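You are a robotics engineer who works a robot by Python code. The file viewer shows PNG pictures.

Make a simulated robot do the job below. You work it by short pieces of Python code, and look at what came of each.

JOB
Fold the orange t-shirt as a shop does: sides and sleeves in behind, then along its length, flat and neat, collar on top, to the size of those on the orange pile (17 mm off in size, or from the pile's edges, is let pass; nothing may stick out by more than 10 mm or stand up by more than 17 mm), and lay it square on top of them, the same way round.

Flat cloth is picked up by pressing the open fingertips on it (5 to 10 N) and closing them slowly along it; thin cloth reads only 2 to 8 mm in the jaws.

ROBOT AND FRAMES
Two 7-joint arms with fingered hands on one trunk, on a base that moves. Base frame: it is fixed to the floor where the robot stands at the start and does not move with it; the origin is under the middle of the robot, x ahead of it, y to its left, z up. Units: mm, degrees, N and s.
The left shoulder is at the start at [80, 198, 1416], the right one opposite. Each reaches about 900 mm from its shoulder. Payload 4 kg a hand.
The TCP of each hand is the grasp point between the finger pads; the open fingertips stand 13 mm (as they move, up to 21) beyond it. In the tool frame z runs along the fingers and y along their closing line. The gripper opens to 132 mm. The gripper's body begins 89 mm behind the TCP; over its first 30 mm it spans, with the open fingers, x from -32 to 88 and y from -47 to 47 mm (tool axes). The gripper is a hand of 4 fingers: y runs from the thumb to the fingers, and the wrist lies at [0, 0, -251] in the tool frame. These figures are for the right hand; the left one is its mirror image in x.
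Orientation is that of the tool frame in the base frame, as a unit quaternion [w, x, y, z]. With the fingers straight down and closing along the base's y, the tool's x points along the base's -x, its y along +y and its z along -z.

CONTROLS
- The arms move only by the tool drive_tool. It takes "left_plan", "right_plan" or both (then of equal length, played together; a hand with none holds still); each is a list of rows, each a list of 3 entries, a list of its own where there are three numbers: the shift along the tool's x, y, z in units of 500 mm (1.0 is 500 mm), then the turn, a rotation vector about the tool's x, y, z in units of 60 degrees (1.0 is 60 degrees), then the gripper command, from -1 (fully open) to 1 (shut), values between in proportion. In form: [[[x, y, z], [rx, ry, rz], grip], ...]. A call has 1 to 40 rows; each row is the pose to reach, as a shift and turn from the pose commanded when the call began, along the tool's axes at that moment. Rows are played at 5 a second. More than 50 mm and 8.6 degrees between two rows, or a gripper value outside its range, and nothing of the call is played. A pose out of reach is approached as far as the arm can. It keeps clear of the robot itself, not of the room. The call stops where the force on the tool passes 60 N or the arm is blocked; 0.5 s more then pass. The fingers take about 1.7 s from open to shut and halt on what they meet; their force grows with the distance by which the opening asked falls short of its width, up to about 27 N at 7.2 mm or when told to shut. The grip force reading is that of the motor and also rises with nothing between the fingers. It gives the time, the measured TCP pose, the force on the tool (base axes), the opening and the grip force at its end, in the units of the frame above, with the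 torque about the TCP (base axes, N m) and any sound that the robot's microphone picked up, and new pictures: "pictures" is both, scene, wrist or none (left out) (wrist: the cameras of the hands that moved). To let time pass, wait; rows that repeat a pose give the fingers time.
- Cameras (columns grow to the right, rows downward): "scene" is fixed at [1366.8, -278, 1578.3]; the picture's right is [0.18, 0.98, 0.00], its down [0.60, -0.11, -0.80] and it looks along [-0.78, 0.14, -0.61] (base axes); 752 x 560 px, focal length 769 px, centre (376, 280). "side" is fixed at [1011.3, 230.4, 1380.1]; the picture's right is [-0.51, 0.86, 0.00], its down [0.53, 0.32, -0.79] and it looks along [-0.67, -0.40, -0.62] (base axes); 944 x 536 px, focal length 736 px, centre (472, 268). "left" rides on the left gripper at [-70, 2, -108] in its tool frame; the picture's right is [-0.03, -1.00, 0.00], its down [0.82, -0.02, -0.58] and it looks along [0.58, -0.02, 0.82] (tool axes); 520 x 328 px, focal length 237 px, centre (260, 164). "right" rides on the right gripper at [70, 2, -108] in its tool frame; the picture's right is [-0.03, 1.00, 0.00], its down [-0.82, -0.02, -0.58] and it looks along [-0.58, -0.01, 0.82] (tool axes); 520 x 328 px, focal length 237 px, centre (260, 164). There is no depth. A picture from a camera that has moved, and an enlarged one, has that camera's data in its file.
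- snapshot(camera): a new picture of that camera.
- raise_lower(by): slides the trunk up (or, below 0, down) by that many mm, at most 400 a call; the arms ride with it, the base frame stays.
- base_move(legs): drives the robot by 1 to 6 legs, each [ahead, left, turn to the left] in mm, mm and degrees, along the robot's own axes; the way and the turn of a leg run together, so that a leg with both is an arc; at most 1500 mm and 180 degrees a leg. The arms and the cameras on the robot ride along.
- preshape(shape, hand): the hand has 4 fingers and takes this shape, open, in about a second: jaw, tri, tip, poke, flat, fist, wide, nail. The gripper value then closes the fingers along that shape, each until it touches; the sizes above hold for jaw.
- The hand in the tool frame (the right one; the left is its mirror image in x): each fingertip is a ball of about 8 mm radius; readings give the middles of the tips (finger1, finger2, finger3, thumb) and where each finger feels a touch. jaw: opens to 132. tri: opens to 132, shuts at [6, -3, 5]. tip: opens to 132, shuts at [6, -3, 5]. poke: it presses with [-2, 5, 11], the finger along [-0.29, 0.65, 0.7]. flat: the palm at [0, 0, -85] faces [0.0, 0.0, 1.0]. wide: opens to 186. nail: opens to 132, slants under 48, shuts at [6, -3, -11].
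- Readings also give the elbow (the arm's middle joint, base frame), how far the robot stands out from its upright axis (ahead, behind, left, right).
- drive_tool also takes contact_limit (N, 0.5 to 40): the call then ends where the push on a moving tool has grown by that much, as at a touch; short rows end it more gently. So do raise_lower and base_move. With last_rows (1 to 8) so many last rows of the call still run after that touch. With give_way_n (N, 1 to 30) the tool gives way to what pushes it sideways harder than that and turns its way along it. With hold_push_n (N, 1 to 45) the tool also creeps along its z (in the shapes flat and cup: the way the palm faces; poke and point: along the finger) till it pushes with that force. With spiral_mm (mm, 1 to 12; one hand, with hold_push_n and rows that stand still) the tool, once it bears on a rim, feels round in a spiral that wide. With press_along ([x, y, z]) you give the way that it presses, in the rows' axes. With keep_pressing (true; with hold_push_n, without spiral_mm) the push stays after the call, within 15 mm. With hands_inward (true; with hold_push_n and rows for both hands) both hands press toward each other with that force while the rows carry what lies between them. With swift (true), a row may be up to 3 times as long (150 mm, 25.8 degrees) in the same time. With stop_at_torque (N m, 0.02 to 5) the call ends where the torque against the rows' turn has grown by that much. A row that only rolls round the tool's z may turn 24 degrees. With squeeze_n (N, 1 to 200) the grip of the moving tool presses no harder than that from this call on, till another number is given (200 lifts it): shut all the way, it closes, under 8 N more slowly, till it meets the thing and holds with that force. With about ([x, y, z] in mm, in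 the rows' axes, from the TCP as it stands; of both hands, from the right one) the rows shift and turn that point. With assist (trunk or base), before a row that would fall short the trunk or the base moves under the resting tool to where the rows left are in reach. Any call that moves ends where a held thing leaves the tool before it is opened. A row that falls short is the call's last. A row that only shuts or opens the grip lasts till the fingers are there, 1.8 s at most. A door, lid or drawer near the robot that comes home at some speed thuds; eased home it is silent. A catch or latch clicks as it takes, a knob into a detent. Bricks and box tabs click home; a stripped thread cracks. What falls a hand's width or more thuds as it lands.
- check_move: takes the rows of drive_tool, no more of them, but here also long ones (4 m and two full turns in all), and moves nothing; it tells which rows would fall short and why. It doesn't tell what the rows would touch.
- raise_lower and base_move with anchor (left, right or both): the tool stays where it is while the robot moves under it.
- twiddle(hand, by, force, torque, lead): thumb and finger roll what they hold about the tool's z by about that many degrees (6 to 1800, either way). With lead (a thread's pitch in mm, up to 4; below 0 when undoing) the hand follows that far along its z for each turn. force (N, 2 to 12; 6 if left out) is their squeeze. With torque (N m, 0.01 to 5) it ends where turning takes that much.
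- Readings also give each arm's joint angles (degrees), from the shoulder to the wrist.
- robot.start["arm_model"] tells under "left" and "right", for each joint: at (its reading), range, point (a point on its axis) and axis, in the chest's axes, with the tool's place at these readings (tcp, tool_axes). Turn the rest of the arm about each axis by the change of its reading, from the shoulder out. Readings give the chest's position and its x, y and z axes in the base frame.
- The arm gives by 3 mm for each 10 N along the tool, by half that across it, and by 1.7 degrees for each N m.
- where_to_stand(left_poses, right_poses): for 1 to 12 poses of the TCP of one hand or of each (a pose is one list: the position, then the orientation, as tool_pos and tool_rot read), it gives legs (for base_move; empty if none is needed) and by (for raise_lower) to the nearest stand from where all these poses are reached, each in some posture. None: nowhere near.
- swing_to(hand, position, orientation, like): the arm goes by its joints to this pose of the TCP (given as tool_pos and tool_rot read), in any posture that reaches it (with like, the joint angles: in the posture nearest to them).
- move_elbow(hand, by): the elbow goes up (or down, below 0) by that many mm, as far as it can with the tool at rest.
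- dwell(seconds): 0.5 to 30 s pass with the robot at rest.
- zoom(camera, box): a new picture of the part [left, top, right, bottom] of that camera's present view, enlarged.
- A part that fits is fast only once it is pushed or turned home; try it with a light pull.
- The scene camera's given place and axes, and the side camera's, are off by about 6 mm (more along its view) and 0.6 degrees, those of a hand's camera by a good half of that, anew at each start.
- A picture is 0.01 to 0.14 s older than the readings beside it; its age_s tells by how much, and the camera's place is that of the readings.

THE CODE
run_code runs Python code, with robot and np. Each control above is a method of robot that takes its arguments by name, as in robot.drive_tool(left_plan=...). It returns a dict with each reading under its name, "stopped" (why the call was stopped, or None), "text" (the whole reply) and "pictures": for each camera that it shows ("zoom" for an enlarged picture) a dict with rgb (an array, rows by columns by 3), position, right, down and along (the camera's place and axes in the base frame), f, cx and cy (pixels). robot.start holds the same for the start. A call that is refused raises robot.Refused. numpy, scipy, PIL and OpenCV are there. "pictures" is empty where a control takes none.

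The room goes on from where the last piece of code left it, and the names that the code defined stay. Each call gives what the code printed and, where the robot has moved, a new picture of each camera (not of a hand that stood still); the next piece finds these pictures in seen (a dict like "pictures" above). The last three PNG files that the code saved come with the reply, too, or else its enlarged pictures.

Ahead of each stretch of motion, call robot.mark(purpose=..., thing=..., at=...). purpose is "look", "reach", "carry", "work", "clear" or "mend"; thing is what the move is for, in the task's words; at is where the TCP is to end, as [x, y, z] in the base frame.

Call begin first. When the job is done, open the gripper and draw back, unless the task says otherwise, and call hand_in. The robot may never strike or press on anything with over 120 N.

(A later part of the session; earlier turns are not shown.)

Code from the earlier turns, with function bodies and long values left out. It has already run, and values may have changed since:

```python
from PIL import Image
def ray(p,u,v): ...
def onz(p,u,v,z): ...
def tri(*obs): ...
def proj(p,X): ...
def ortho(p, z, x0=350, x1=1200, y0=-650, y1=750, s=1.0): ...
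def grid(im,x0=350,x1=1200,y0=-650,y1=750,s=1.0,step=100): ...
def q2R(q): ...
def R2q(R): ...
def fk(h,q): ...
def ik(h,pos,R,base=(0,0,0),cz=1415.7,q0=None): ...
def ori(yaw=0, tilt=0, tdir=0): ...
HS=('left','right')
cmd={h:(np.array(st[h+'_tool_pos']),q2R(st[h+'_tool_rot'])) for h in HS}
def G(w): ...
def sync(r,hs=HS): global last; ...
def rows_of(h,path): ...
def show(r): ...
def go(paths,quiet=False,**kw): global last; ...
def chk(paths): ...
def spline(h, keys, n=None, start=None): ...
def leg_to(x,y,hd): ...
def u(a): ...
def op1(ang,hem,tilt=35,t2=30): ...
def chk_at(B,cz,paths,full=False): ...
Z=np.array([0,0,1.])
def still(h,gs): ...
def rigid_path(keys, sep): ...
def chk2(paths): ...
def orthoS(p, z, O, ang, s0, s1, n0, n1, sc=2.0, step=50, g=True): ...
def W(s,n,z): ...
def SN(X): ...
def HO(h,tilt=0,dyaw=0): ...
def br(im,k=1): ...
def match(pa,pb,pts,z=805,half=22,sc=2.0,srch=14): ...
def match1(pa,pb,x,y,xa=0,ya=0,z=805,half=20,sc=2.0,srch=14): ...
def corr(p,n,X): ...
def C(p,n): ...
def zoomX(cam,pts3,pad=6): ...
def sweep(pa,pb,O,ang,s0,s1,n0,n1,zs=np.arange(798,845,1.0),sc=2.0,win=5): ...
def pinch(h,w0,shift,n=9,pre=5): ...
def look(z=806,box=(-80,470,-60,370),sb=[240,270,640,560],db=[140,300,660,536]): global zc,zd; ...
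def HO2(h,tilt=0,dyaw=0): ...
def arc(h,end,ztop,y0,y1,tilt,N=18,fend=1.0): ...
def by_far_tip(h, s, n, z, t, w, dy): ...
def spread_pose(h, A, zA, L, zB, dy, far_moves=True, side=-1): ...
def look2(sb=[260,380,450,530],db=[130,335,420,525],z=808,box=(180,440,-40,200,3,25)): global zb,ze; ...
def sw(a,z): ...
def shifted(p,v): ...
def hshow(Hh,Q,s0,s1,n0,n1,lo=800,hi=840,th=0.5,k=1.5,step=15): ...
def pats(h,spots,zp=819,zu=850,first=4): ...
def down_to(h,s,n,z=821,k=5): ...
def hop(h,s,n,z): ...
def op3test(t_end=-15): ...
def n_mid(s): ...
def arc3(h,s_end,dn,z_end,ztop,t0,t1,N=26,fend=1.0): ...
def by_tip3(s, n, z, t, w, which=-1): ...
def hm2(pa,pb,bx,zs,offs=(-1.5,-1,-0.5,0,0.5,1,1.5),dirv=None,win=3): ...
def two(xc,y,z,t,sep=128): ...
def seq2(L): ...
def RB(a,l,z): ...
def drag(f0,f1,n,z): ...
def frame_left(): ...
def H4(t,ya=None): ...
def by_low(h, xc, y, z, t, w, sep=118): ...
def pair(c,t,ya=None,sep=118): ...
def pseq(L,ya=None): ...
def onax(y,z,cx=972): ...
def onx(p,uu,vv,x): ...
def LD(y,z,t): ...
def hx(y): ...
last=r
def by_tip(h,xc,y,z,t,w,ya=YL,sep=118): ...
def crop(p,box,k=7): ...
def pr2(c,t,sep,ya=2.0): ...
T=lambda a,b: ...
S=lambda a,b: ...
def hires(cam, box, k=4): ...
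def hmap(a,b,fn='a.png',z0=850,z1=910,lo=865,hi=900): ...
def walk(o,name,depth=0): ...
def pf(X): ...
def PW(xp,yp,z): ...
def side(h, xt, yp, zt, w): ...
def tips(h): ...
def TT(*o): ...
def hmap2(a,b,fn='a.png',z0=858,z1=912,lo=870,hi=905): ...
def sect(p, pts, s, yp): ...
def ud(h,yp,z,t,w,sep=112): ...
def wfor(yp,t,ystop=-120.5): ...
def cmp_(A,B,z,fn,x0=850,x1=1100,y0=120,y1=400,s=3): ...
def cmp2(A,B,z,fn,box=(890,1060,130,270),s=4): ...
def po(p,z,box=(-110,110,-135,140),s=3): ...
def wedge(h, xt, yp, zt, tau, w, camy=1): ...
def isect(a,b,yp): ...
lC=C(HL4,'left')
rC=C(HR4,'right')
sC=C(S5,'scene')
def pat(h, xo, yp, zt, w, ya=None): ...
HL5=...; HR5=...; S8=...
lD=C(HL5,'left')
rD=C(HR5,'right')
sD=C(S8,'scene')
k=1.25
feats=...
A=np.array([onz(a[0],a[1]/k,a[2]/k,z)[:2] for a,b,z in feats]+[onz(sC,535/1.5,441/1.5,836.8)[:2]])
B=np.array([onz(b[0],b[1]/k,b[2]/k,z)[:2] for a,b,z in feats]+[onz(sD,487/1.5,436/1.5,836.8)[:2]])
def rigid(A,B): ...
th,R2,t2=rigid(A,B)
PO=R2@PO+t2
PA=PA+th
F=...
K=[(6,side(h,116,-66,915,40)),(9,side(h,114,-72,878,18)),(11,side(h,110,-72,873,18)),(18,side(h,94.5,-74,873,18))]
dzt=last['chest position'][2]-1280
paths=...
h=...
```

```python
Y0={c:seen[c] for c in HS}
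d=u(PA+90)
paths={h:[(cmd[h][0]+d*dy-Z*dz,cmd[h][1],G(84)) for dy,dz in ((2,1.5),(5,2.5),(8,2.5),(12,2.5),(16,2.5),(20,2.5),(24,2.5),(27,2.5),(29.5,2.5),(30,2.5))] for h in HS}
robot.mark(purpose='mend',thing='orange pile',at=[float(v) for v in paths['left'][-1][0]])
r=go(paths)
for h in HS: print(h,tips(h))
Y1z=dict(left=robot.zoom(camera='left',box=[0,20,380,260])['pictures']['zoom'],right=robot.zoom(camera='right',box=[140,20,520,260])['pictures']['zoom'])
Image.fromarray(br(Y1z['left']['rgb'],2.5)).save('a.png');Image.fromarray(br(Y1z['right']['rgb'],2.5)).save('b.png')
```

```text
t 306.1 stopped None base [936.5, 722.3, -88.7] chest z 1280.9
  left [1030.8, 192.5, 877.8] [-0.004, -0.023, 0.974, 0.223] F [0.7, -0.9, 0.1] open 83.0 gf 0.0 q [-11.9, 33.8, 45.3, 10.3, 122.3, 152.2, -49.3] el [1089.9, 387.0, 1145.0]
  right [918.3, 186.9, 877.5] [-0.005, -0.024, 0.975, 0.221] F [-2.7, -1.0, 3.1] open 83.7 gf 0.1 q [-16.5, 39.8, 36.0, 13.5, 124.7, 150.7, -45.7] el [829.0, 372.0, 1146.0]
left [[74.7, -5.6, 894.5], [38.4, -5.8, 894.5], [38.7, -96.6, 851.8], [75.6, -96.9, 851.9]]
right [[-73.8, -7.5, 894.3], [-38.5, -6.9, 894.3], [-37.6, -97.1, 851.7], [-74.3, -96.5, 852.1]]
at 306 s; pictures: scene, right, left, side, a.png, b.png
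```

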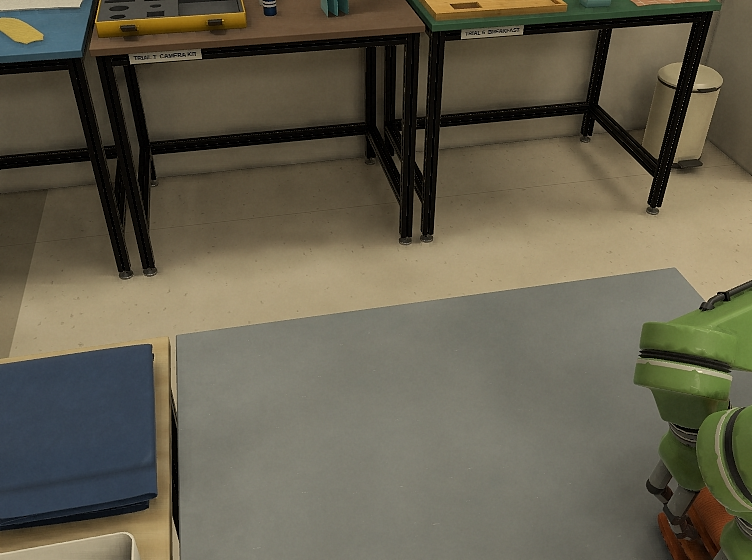

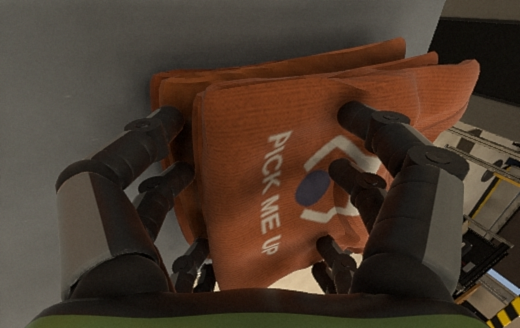

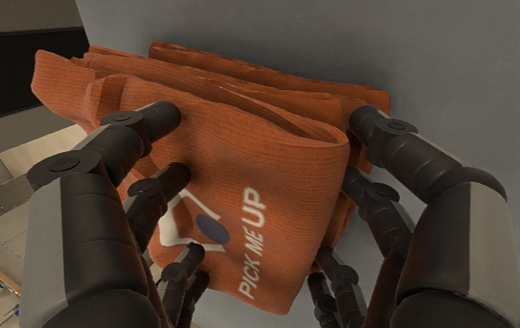

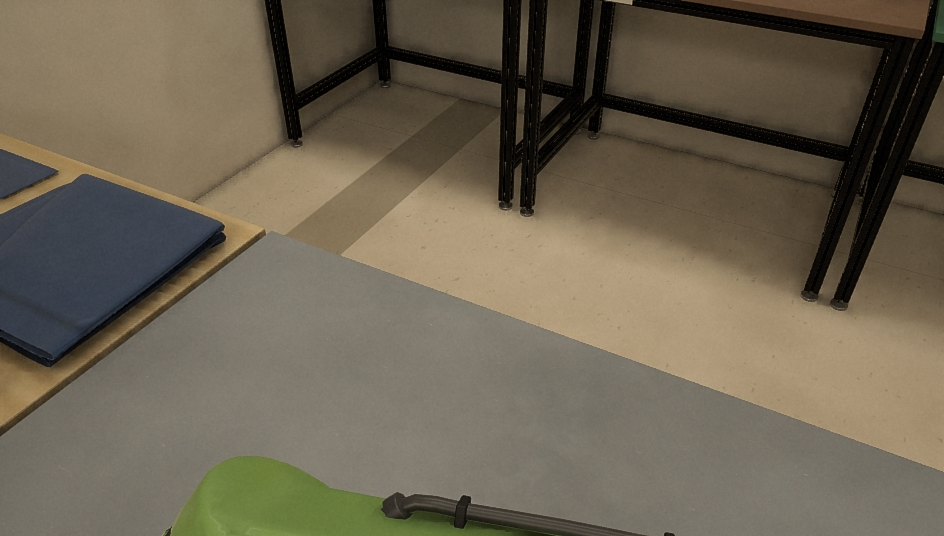

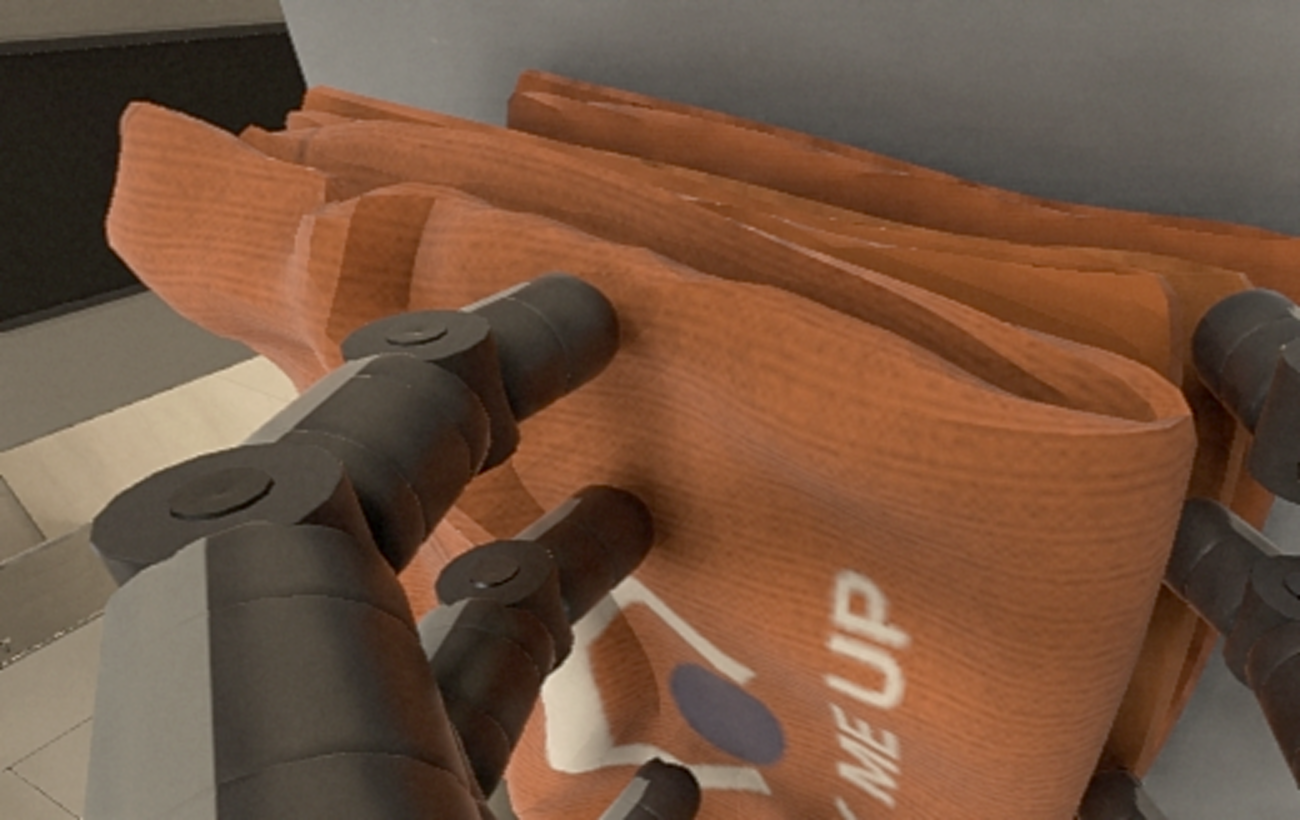

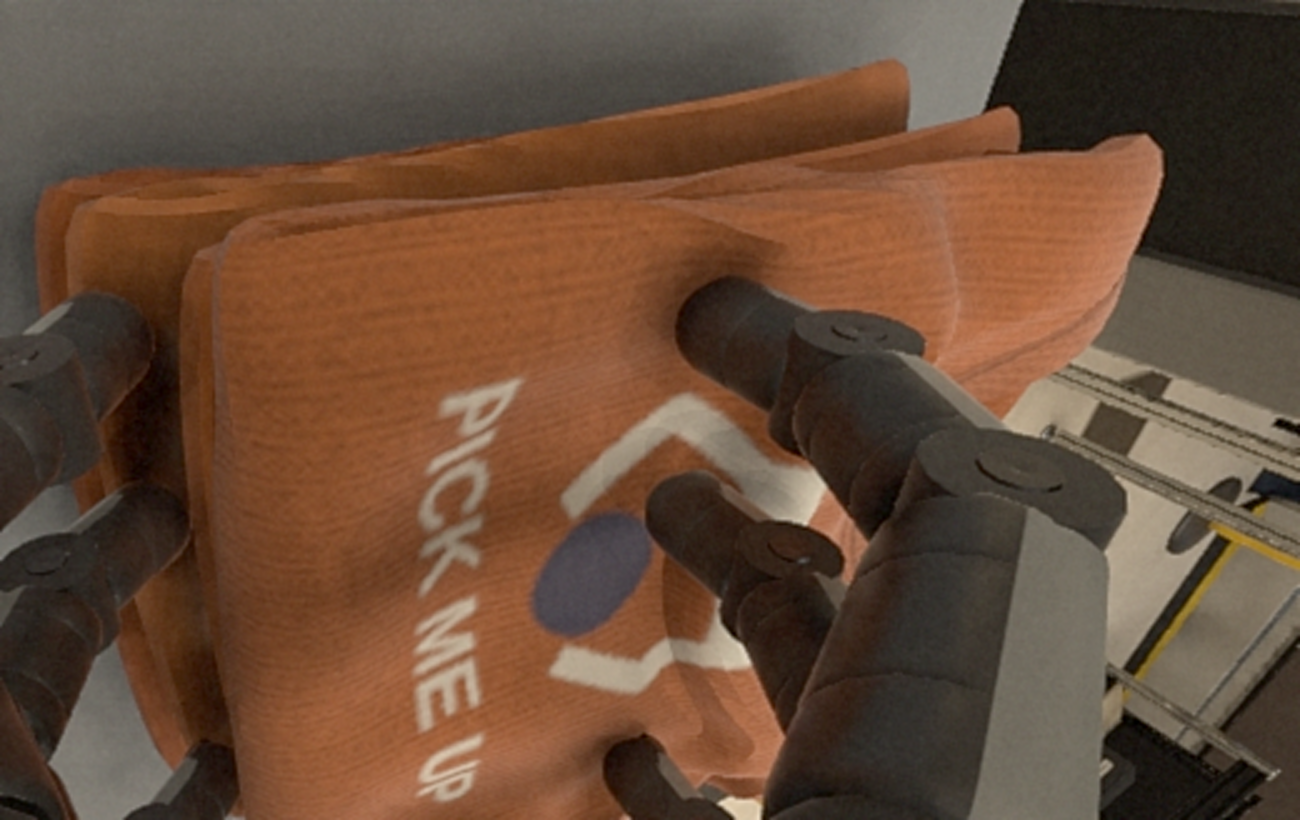

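```python
Y1={c:seen[c] for c in HS}
def strip(S,h,z,box):
    return po(C(S[h],h),z,box,4)
rows=[]
for h,box in (('left',(60,115,-135,130)),('right',(-115,-60,-135,130))):
    rows.append(np.hstack([strip(S,h,z,box) for z in (812,834,853) for S in (Y0,Y1)]))
Image.fromarray(rows[0]).save('a.png');Image.fromarray(rows[1]).save('b.png')
S9=robot.zoom(camera='scene',box=[632,440,752,560])['pictures']['zoom']
Image.fromarray(br(S9['rgb'],1.5)).save('c.png')
```

```text
at 306 s; pictures: a.png, b.png, c.png
```

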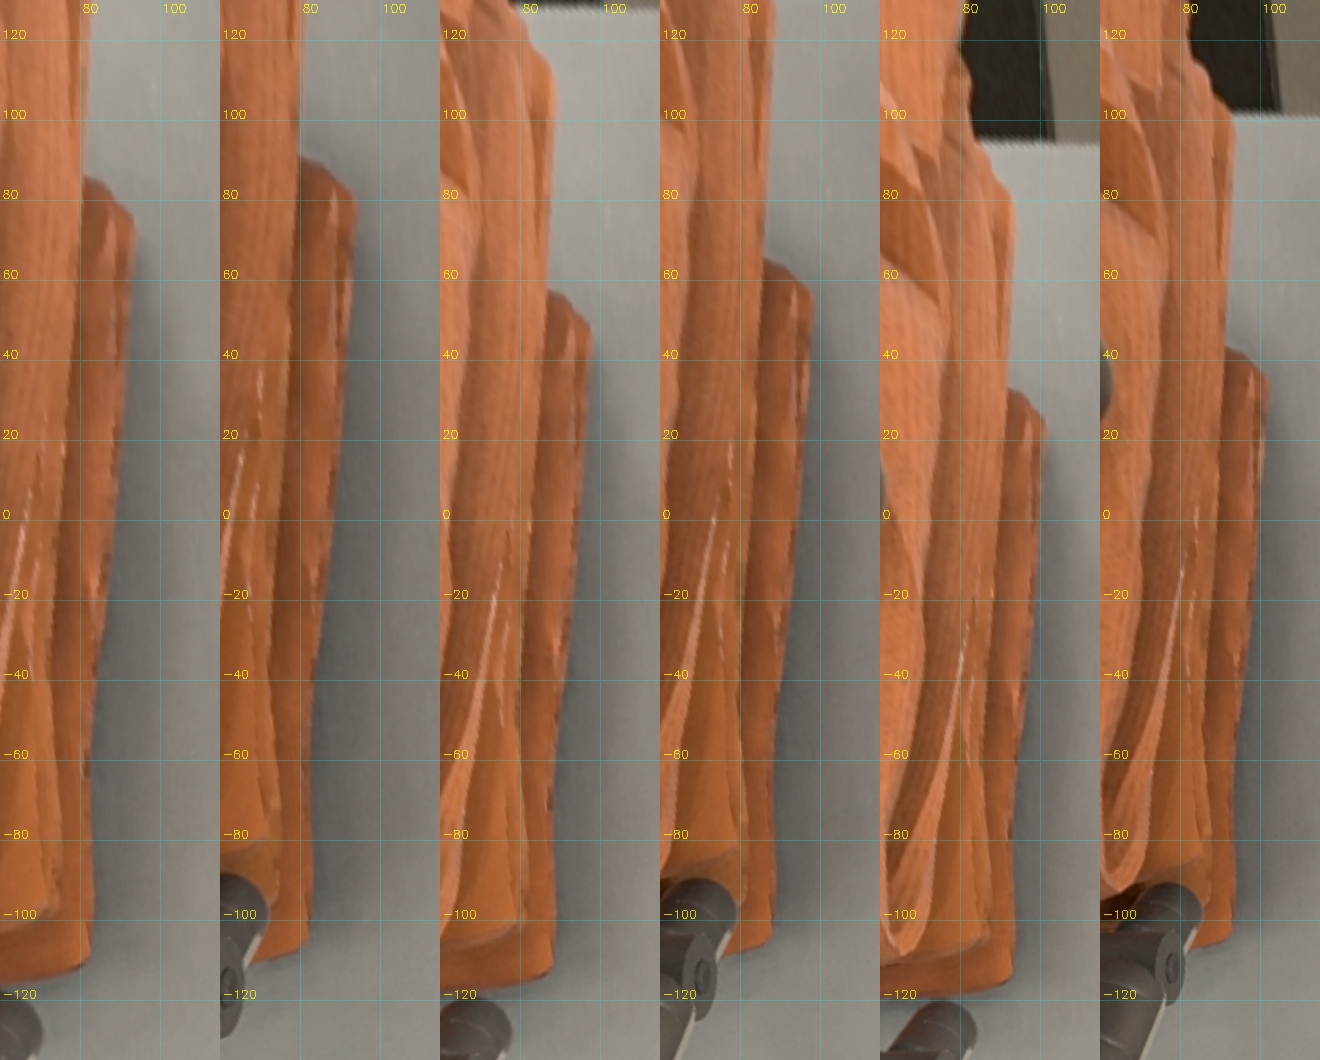

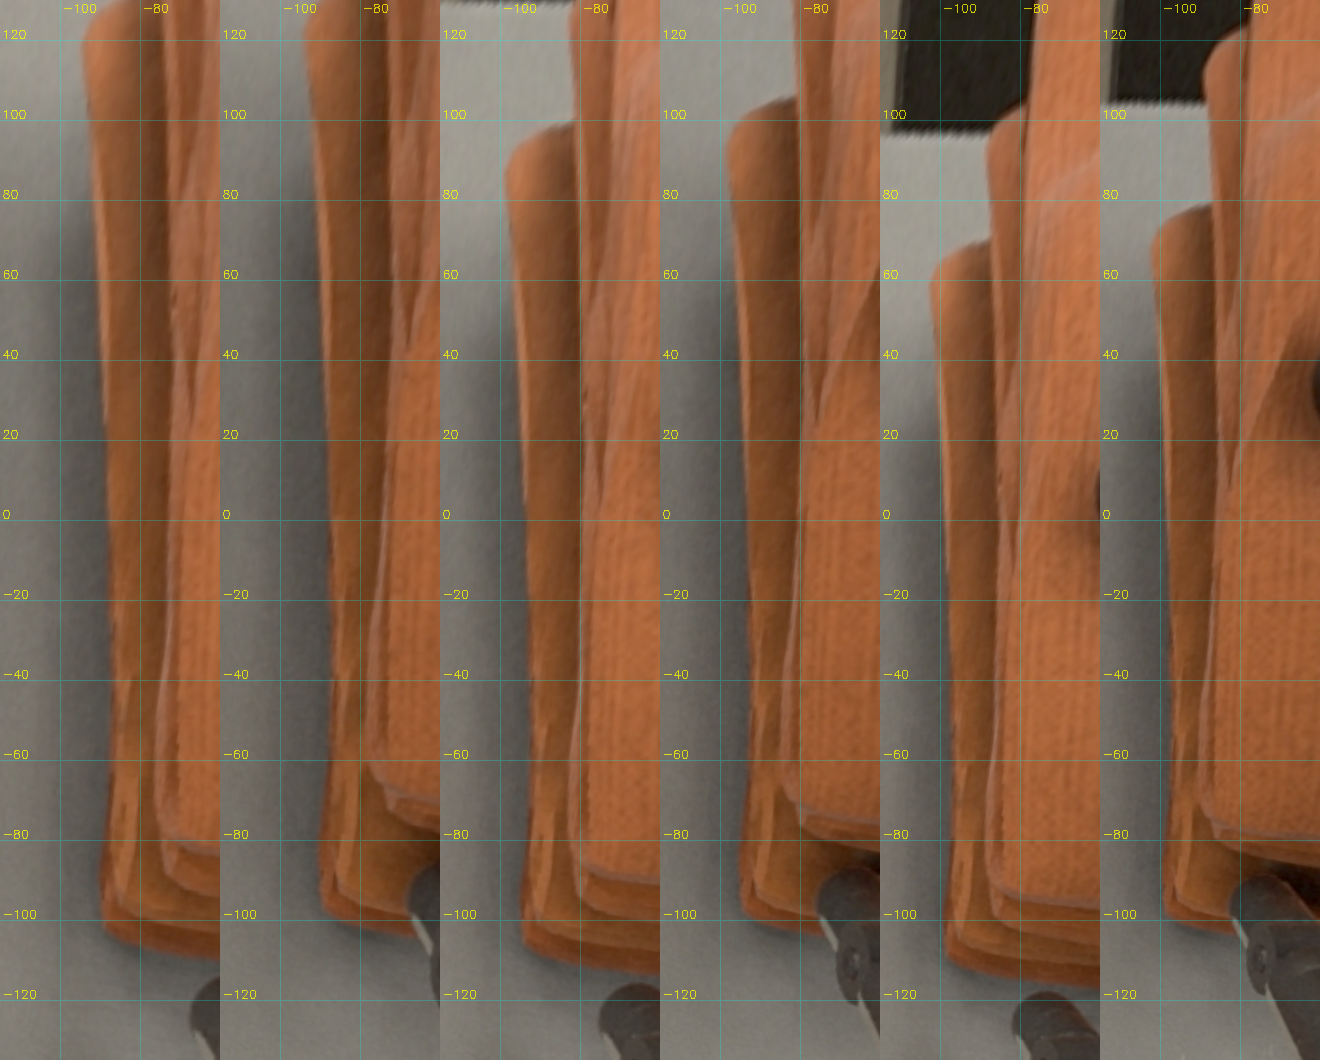

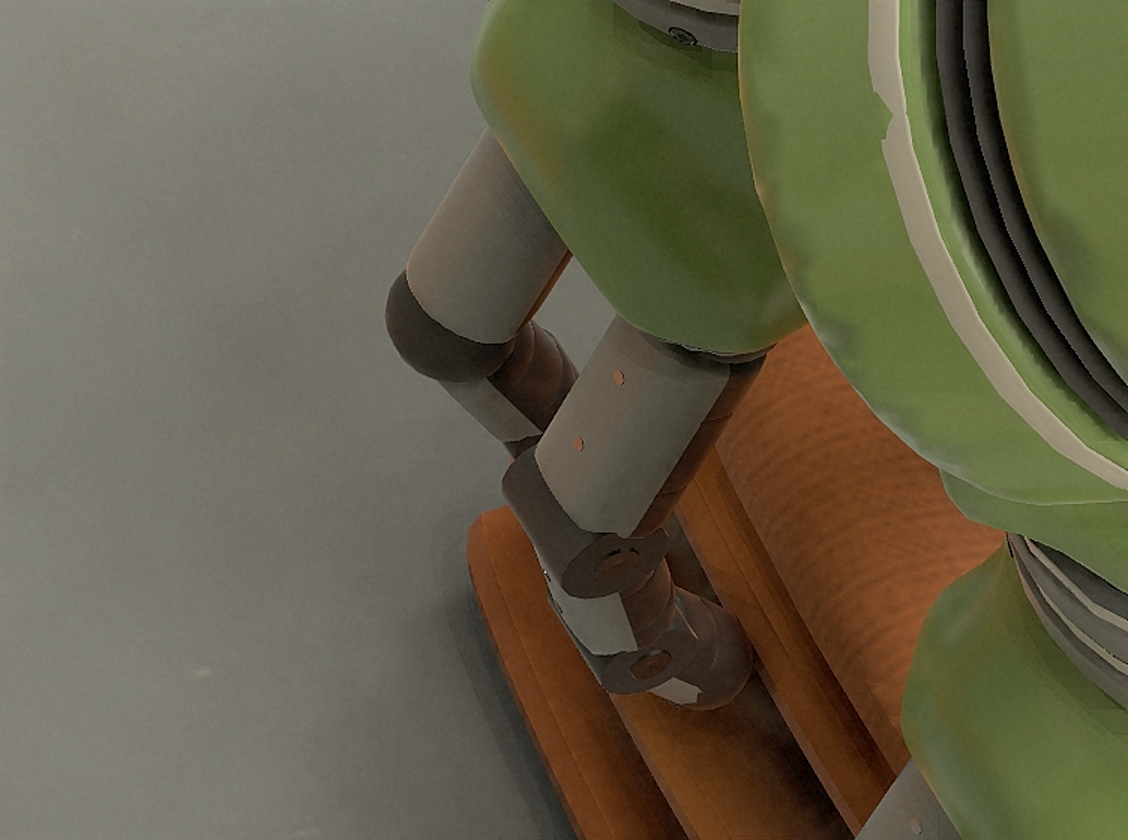

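```python
PO_low,PA_low=PO+5*u(PA+90)[:2],PA
PO=PO+18.7*u(PA+90)[:2]-0.5*u(PA)[:2];PA=PA+0.4
sync(last)
def ud2(h,xc,yp,z,t,w,dya=0,sep=112):
    c=PW(xc,yp,z);return by_tip(h,c[0],c[1],z,t,w,ya=PA+dya,sep=sep)
K=[(2,-2,-33,898,-24,-0.5),(5,-8,-54,894,-20,-2.5),(7,-9,-61,886,-19,-3),(13,-9,-77,885.5,-18,-3)]
paths={h:spline(h,[(n,*ud2(h,xc,yp,z,t,84,dya)) for n,xc,yp,z,t,dya in K]) for h in HS}
robot.mark(purpose='mend',thing='chest crease of the orange t-shirt',at=[float(v) for v in paths['left'][-1][0]])
if chk2(paths):
    r=go(paths)
    for h in HS: print(h,tips(h))
    Y2L=hires('left',(0,30,300,328),3);Y2R=hires('right',(220,30,520,300),3)
    Image.fromarray(br(Y2L['rgb'],1.2)).save('a.png');Image.fromarray(br(Y2R['rgb'],1.2)).save('b.png')
```

```text
ok
t 309.7 stopped None base [936.5, 722.4, -88.7] chest z 1280.9
  left [1020.3, 135.7, 875.1] [0.0, 0.0, 0.988, 0.157] F [2.1, 3.7, 0.1] open 84.8 gf 0.1 q [-12.8, 46.1, 25.5, 19.6, 130.0, 139.7, -41.7] el [1080.0, 362.0, 1146.0]
  right [910.0, 136.5, 874.8] [0.0, 0.002, 0.987, 0.16] F [-3.2, 0.7, 1.0] open 83.3 gf 0.1 q [-14.7, 47.6, 22.1, 22.0, 131.2, 140.2, -36.9] el [825.0, 355.0, 1143.0]
left [[63.8, -80.1, 885.1], [27.6, -78.4, 885.2], [22.6, -173.9, 855.2], [59.5, -176.2, 855.2]]
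right [[-81.7, -72.2, 886.3], [-46.6, -74.5, 885.6], [-51.4, -169.2, 854.6], [-88.0, -166.4, 854.9]]
at 310 s; pictures: scene, right, left, side, a.png, b.png
```

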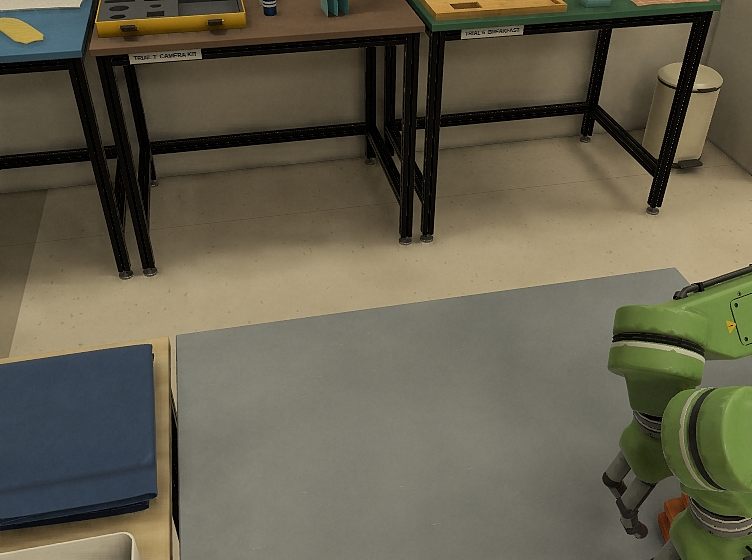

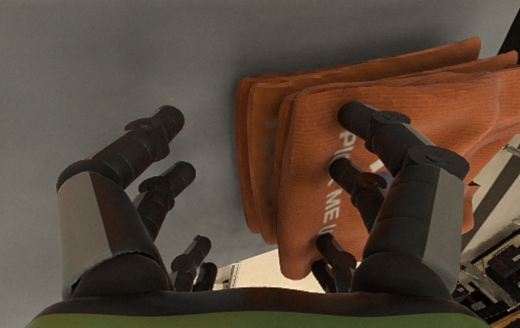

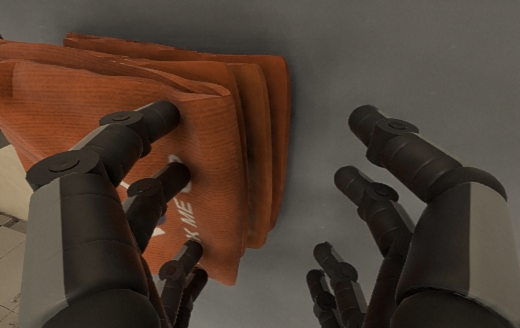

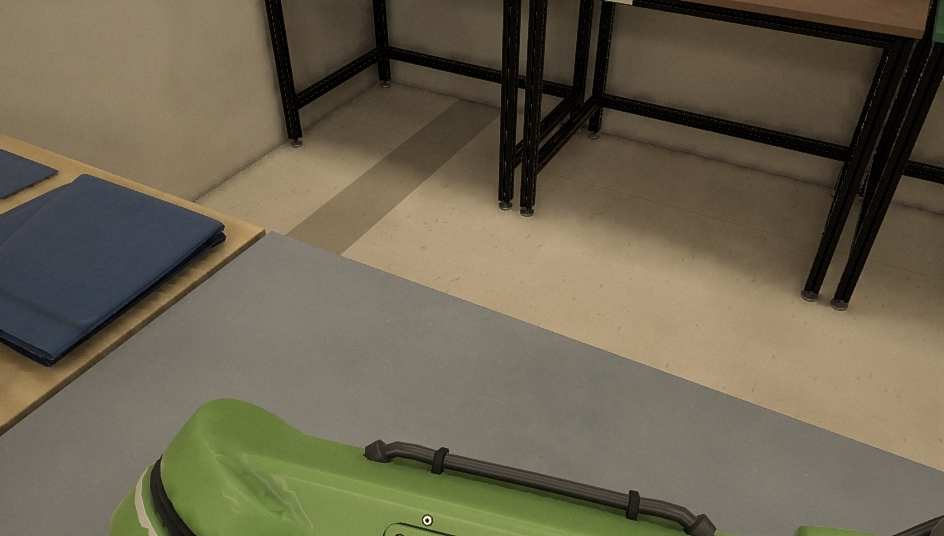

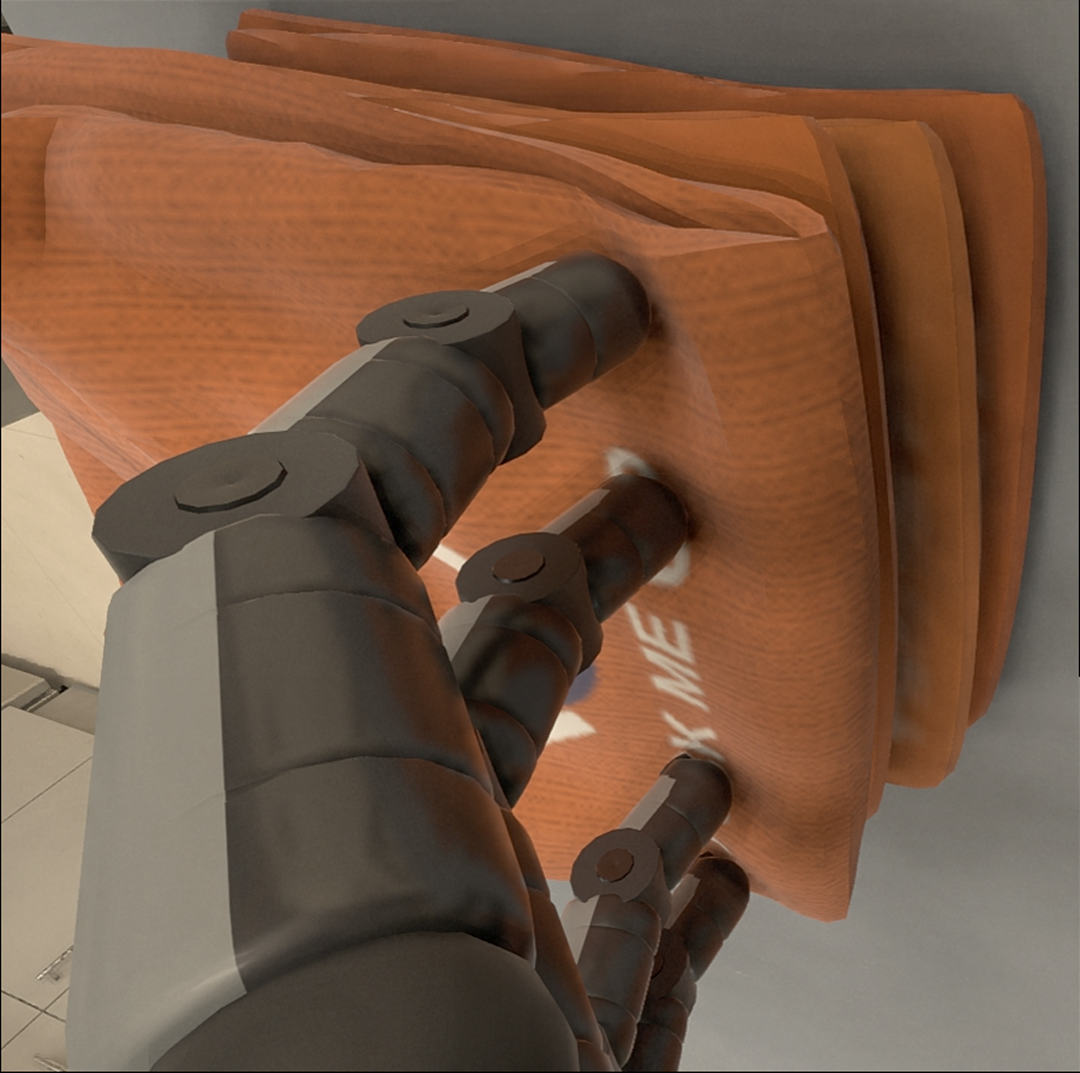

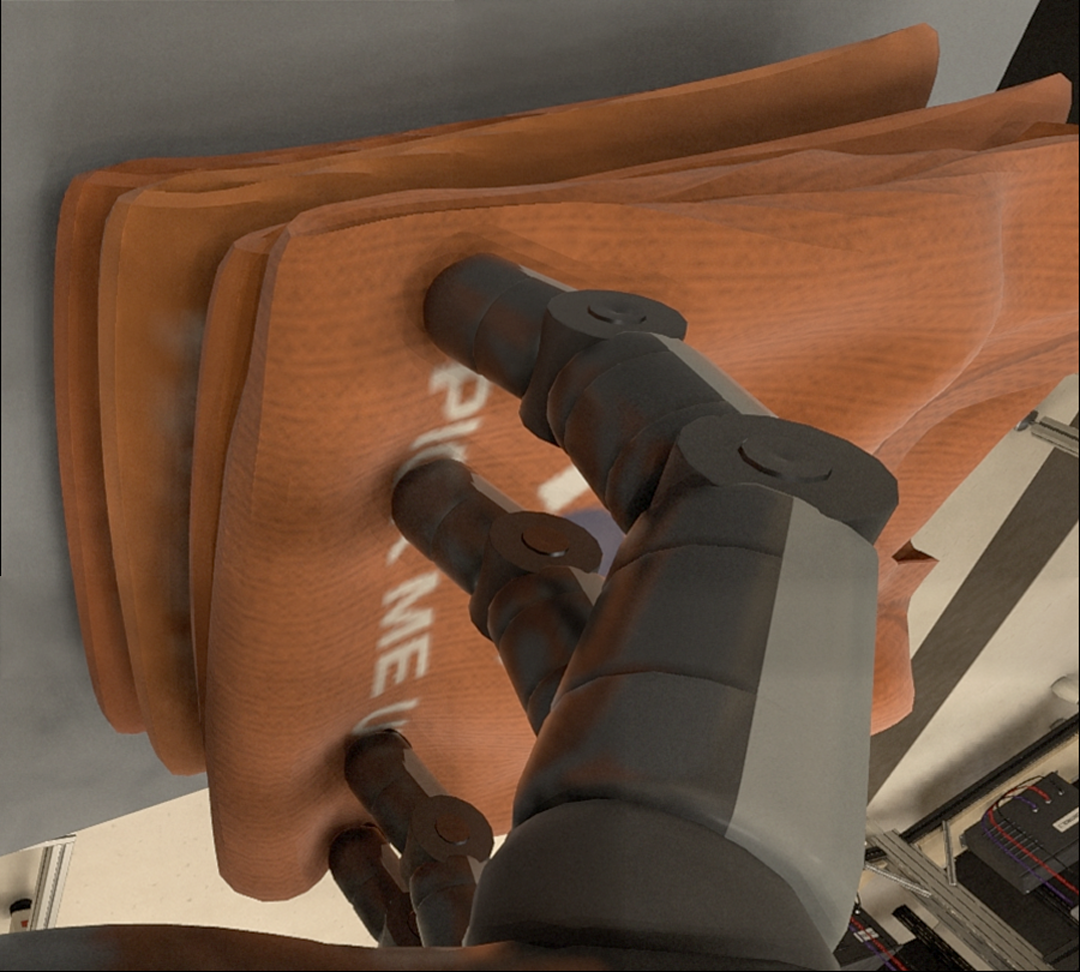

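```python
print(PO,PA,PO_low,PA_low)
for h in HS: print(h, tips(h))
```

```text
        [  0,   0,   0],
        [  0,   0,   0],
        [  0,   0,   0]]], shape=(744, 1080, 3), dtype=uint8)}, [(172, 177), (290, 207), (400, 203), (530, 228), (620, 207), (750, 197), (900, 211), (1050, 214)], 1.25), 'faredge<-wl7': ({'position': array([1124.16110251,  380.39216407, 1000.55786709]), 'right': array([ 0.75952838,  0.08445415, -0.64500938]), 'down': array([ 0.44717005, -0.78779195,  0.4234613 ]), 'along': array([-0.47244793, -0.61010225, -0.63613561]), 'f': 949.6, 'cx': 600.0, 'cy': 656.0, 'age_s': 0.047, 'rgb': array([[[ 0,  0,  0],
        [ 0,  0,  0],
        [ 0,  0,  0],
        ...,
        [ 0,  0,  0],
        [ 0,  0,  0],
        [ 0,  0,  0]],

       [[ 0,  0,  0],
        [92, 89, 83],
        [91, 89, 83],
        ...,
        [89, 86, 80],
        [90, 87, 80],
        [ 0,  0,  0]],

       [[ 0,  0,  0],
        [93, 90, 83],
        [91, 90, 84],
        ...,
        [90, 86, 80],
        [90, 88, 81],
        [ 0,  0,  0]],

       ...,

       [[ 0,  0,  0],
        [34, 30, 21],
        [35, 30, 22],
        ...,
        [46, 34, 28],
        [42, 31, 25],
        [ 0,  0,  0]],

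       [[ 0,  0,  0],
        [34, 29, 21],
        [35, 30, 22],
        ...,
        [45, 31, 25],
        [44, 31, 25],
        [ 0,  0,  0]],

       [[ 0,  0,  0],
        [ 0,  0,  0],
        [ 0,  0,  0],
        ...,
        [ 0,  0,  0],
        [ 0,  0,  0],
        [ 0,  0,  0]]], shape=(1040, 1040, 3), dtype=uint8)}, [(785, 280), (745, 385), (728, 480), (715, 560), (693, 635), (715, 720), (700, 830), (690, 900)], 1), 'nearedge<-rC': ({'position': array([ 790.45699429,  253.046939  , 1089.04981983]), 'right': array([-0.0501926 ,  0.99674256, -0.06306643]), 'down': array([0.81122589, 0.07751359, 0.57955263]), 'along': array([ 0.58257075, -0.02207906, -0.81251171]), 'f': 949.6, 'cx': 540.0, 'cy': 352.0, 'age_s': 0.033, 'rgb': array([[[ 0,  0,  0],
        [ 0,  0,  0],
        [ 0,  0,  0],
        ...,
        [ 0,  0,  0],
        [ 0,  0,  0],
        [ 0,  0,  0]],

       [[ 0,  0,  0],
        [87, 86, 78],
        [87, 84, 78],
        ...,
        [91, 88, 82],
        [93, 90, 83],
        [ 0,  0,  0]],

       [[ 0,  0,  0],
        [89, 87, 80],
        [89, 88, 80],
        ...,
        [92, 89, 82],
        [92, 88, 83],
        [ 0,  0,  0]],

       ...,

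       [[ 0,  0,  0],
        [22, 19, 14],
        [23, 20, 15],
        ...,
        [24, 20, 17],
        [25, 21, 17],
        [ 0,  0,  0]],

       [[ 0,  0,  0],
        [22, 18, 14],
        [24, 20, 15],
        ...,
        [25, 22, 18],
        [25, 22, 17],
        [ 0,  0,  0]],

       [[ 0,  0,  0],
        [ 0,  0,  0],
        [ 0,  0,  0],
        ...,
        [ 0,  0,  0],
        [ 0,  0,  0],
        [ 0,  0,  0]]], shape=(744, 1080, 3), dtype=uint8)}, [(1200, 229), (1000, 236), (850, 243), (700, 242), (500, 235), (300, 216)], 1.25), 'nearedge<-wr7': ({'position': array([ 793.70216012,  364.730759  , 1007.43468486]), 'right': array([0.76883017, 0.02624347, 0.63898114]), 'down': array([-0.32656493, -0.8429793 ,  0.42738581]), 'along': array([ 0.54984415, -0.53731437, -0.63951451]), 'f': 949.6, 'cx': 400.0, 'cy': 656.0, 'age_s': 0.052, 'rgb': array([[[  0,   0,   0],
        [  0,   0,   0],
        [  0,   0,   0],
        ...,
        [  0,   0,   0],
        [  0,   0,   0],
        [  0,   0,   0]],

       [[  0,   0,   0],
        [ 86,  84,  75],
        [ 88,  85,  77],
        ...,
        [191, 167, 135],
        [193, 169, 136],
        [  0,   0,   0]],

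       [[  0,   0,   0],
        [ 87,  85,  77],
        [ 88,  85,  75],
        ...,
        [194, 170, 138],
        [193, 169, 136],
        [  0,   0,   0]],

       ...,

       [[  0,   0,   0],
        [ 18,  16,  11],
        [ 20,  18,  13],
        ...,
        [ 95,  91,  77],
        [ 96,  90,  78],
        [  0,   0,   0]],

       [[  0,   0,   0],
        [ 20,  18,  14],
        [ 19,  17,  13],
        ...,
        [ 94,  89,  77],
        [ 97,  92,  79],
        [  0,   0,   0]],

       [[  0,   0,   0],
        [  0,   0,   0],
        [  0,   0,   0],
        ...,
        [  0,   0,   0],
        [  0,   0,   0],
        [  0,   0,   0]]], shape=(1040, 1040, 3), dtype=uint8)}, [(311, 210), (322, 320), (345, 470), (368, 600), (378, 720), (372, 860)], 1)} is not a callable object
[970.24656586 261.97127827] 3.0820637363551233 [971.38709251 248.3096825 ] 2.6820637363551234
left [[63.8, -80.1, 885.1], [27.6, -78.4, 885.2], [22.6, -173.9, 855.2], [59.5, -176.2, 855.2]]
right [[-81.7, -72.2, 886.3], [-46.6, -74.5, 885.6], [-51.4, -169.2, 854.6], [-88.0, -166.4, 854.9]]
at 310 s; pictures: none, as the robot has not moved
```

```python
ps=robot.snapshot(camera='scene')['pictures']['scene']; pd=robot.snapshot(camera='side')['pictures']['side']
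Image.fromarray(ps['rgb']).save('s1.png');Image.fromarray(pd['rgb']).save('s2.png')
a=robot.snapshot(camera='left')['pictures']['left'];b=robot.snapshot(camera='right')['pictures']['right']
Image.fromarray(np.vstack([br(a['rgb'],2),br(b['rgb'],2)])).save('s3.png')
```

```text
at 310 s; pictures: s1.png, s2.png, s3.png
```

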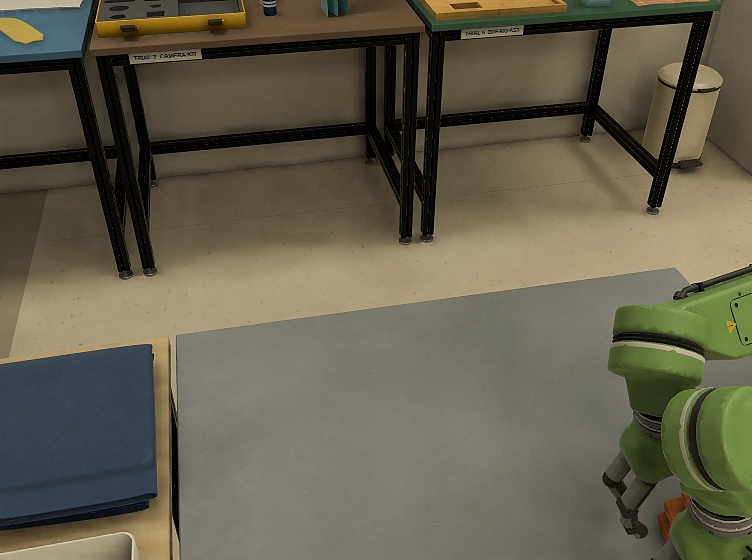

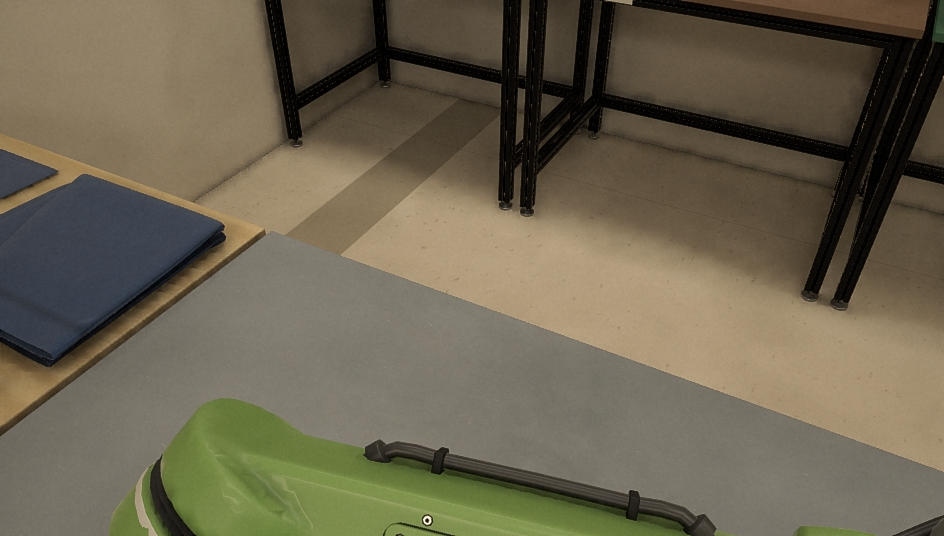

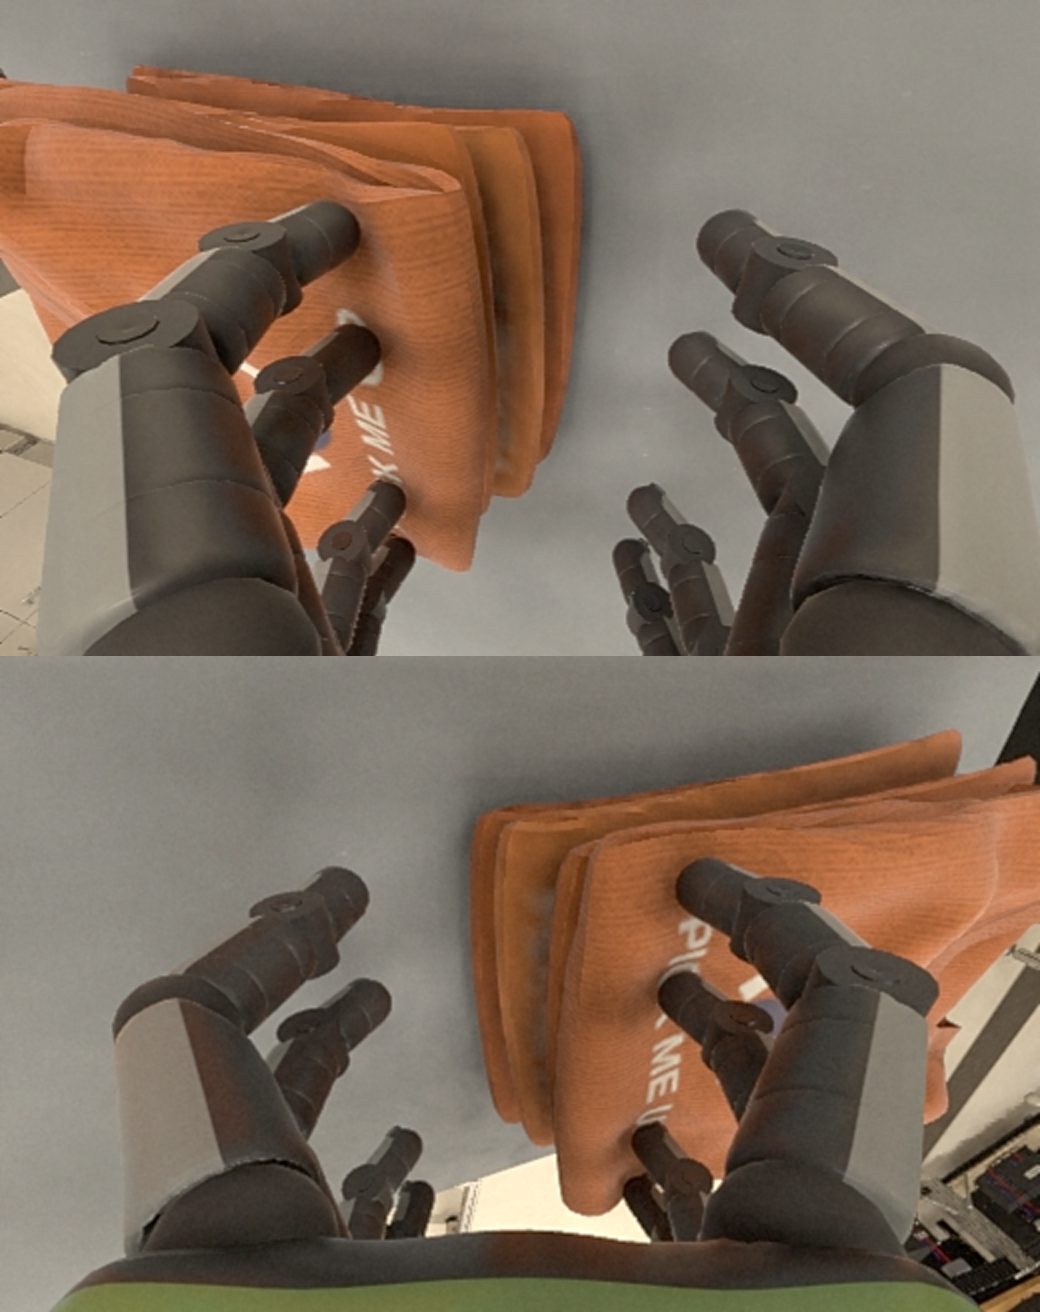

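```python
nl=C(hires('left',(50,15,310,300)),'left');nr=C(hires('right',(220,20,520,300)),'right')
Image.fromarray(br(nl['rgb'])).save('s1.png');Image.fromarray(br(nr['rgb'])).save('s2.png')
for p in (nl,nr): print(pf(p['position']),p['position'][2],np.round(p['along'],2))
show(last)
```

```text
[110.6, -163.1] 976.2227954077983 [-0.58  0.24 -0.78]
[-141.2, -152.4] 983.7929672241897 [ 0.58  0.24 -0.78]
t 309.7 stopped None base [936.5, 722.4, -88.7] chest z 1280.9
  left [1020.3, 135.7, 875.1] [0.0, 0.0, 0.988, 0.157] F [2.1, 3.7, 0.1] open 84.8 gf 0.1 q [-12.8, 46.1, 25.5, 19.6, 130.0, 139.7, -41.7] el [1080.0, 362.0, 1146.0]
  right [910.0, 136.5, 874.8] [0.0, 0.002, 0.987, 0.16] F [-3.2, 0.7, 1.0] open 83.3 gf 0.1 q [-14.7, 47.6, 22.1, 22.0, 131.2, 140.2, -36.9] el [825.0, 355.0, 1143.0]
at 310 s; pictures: s1.png, s2.png
```

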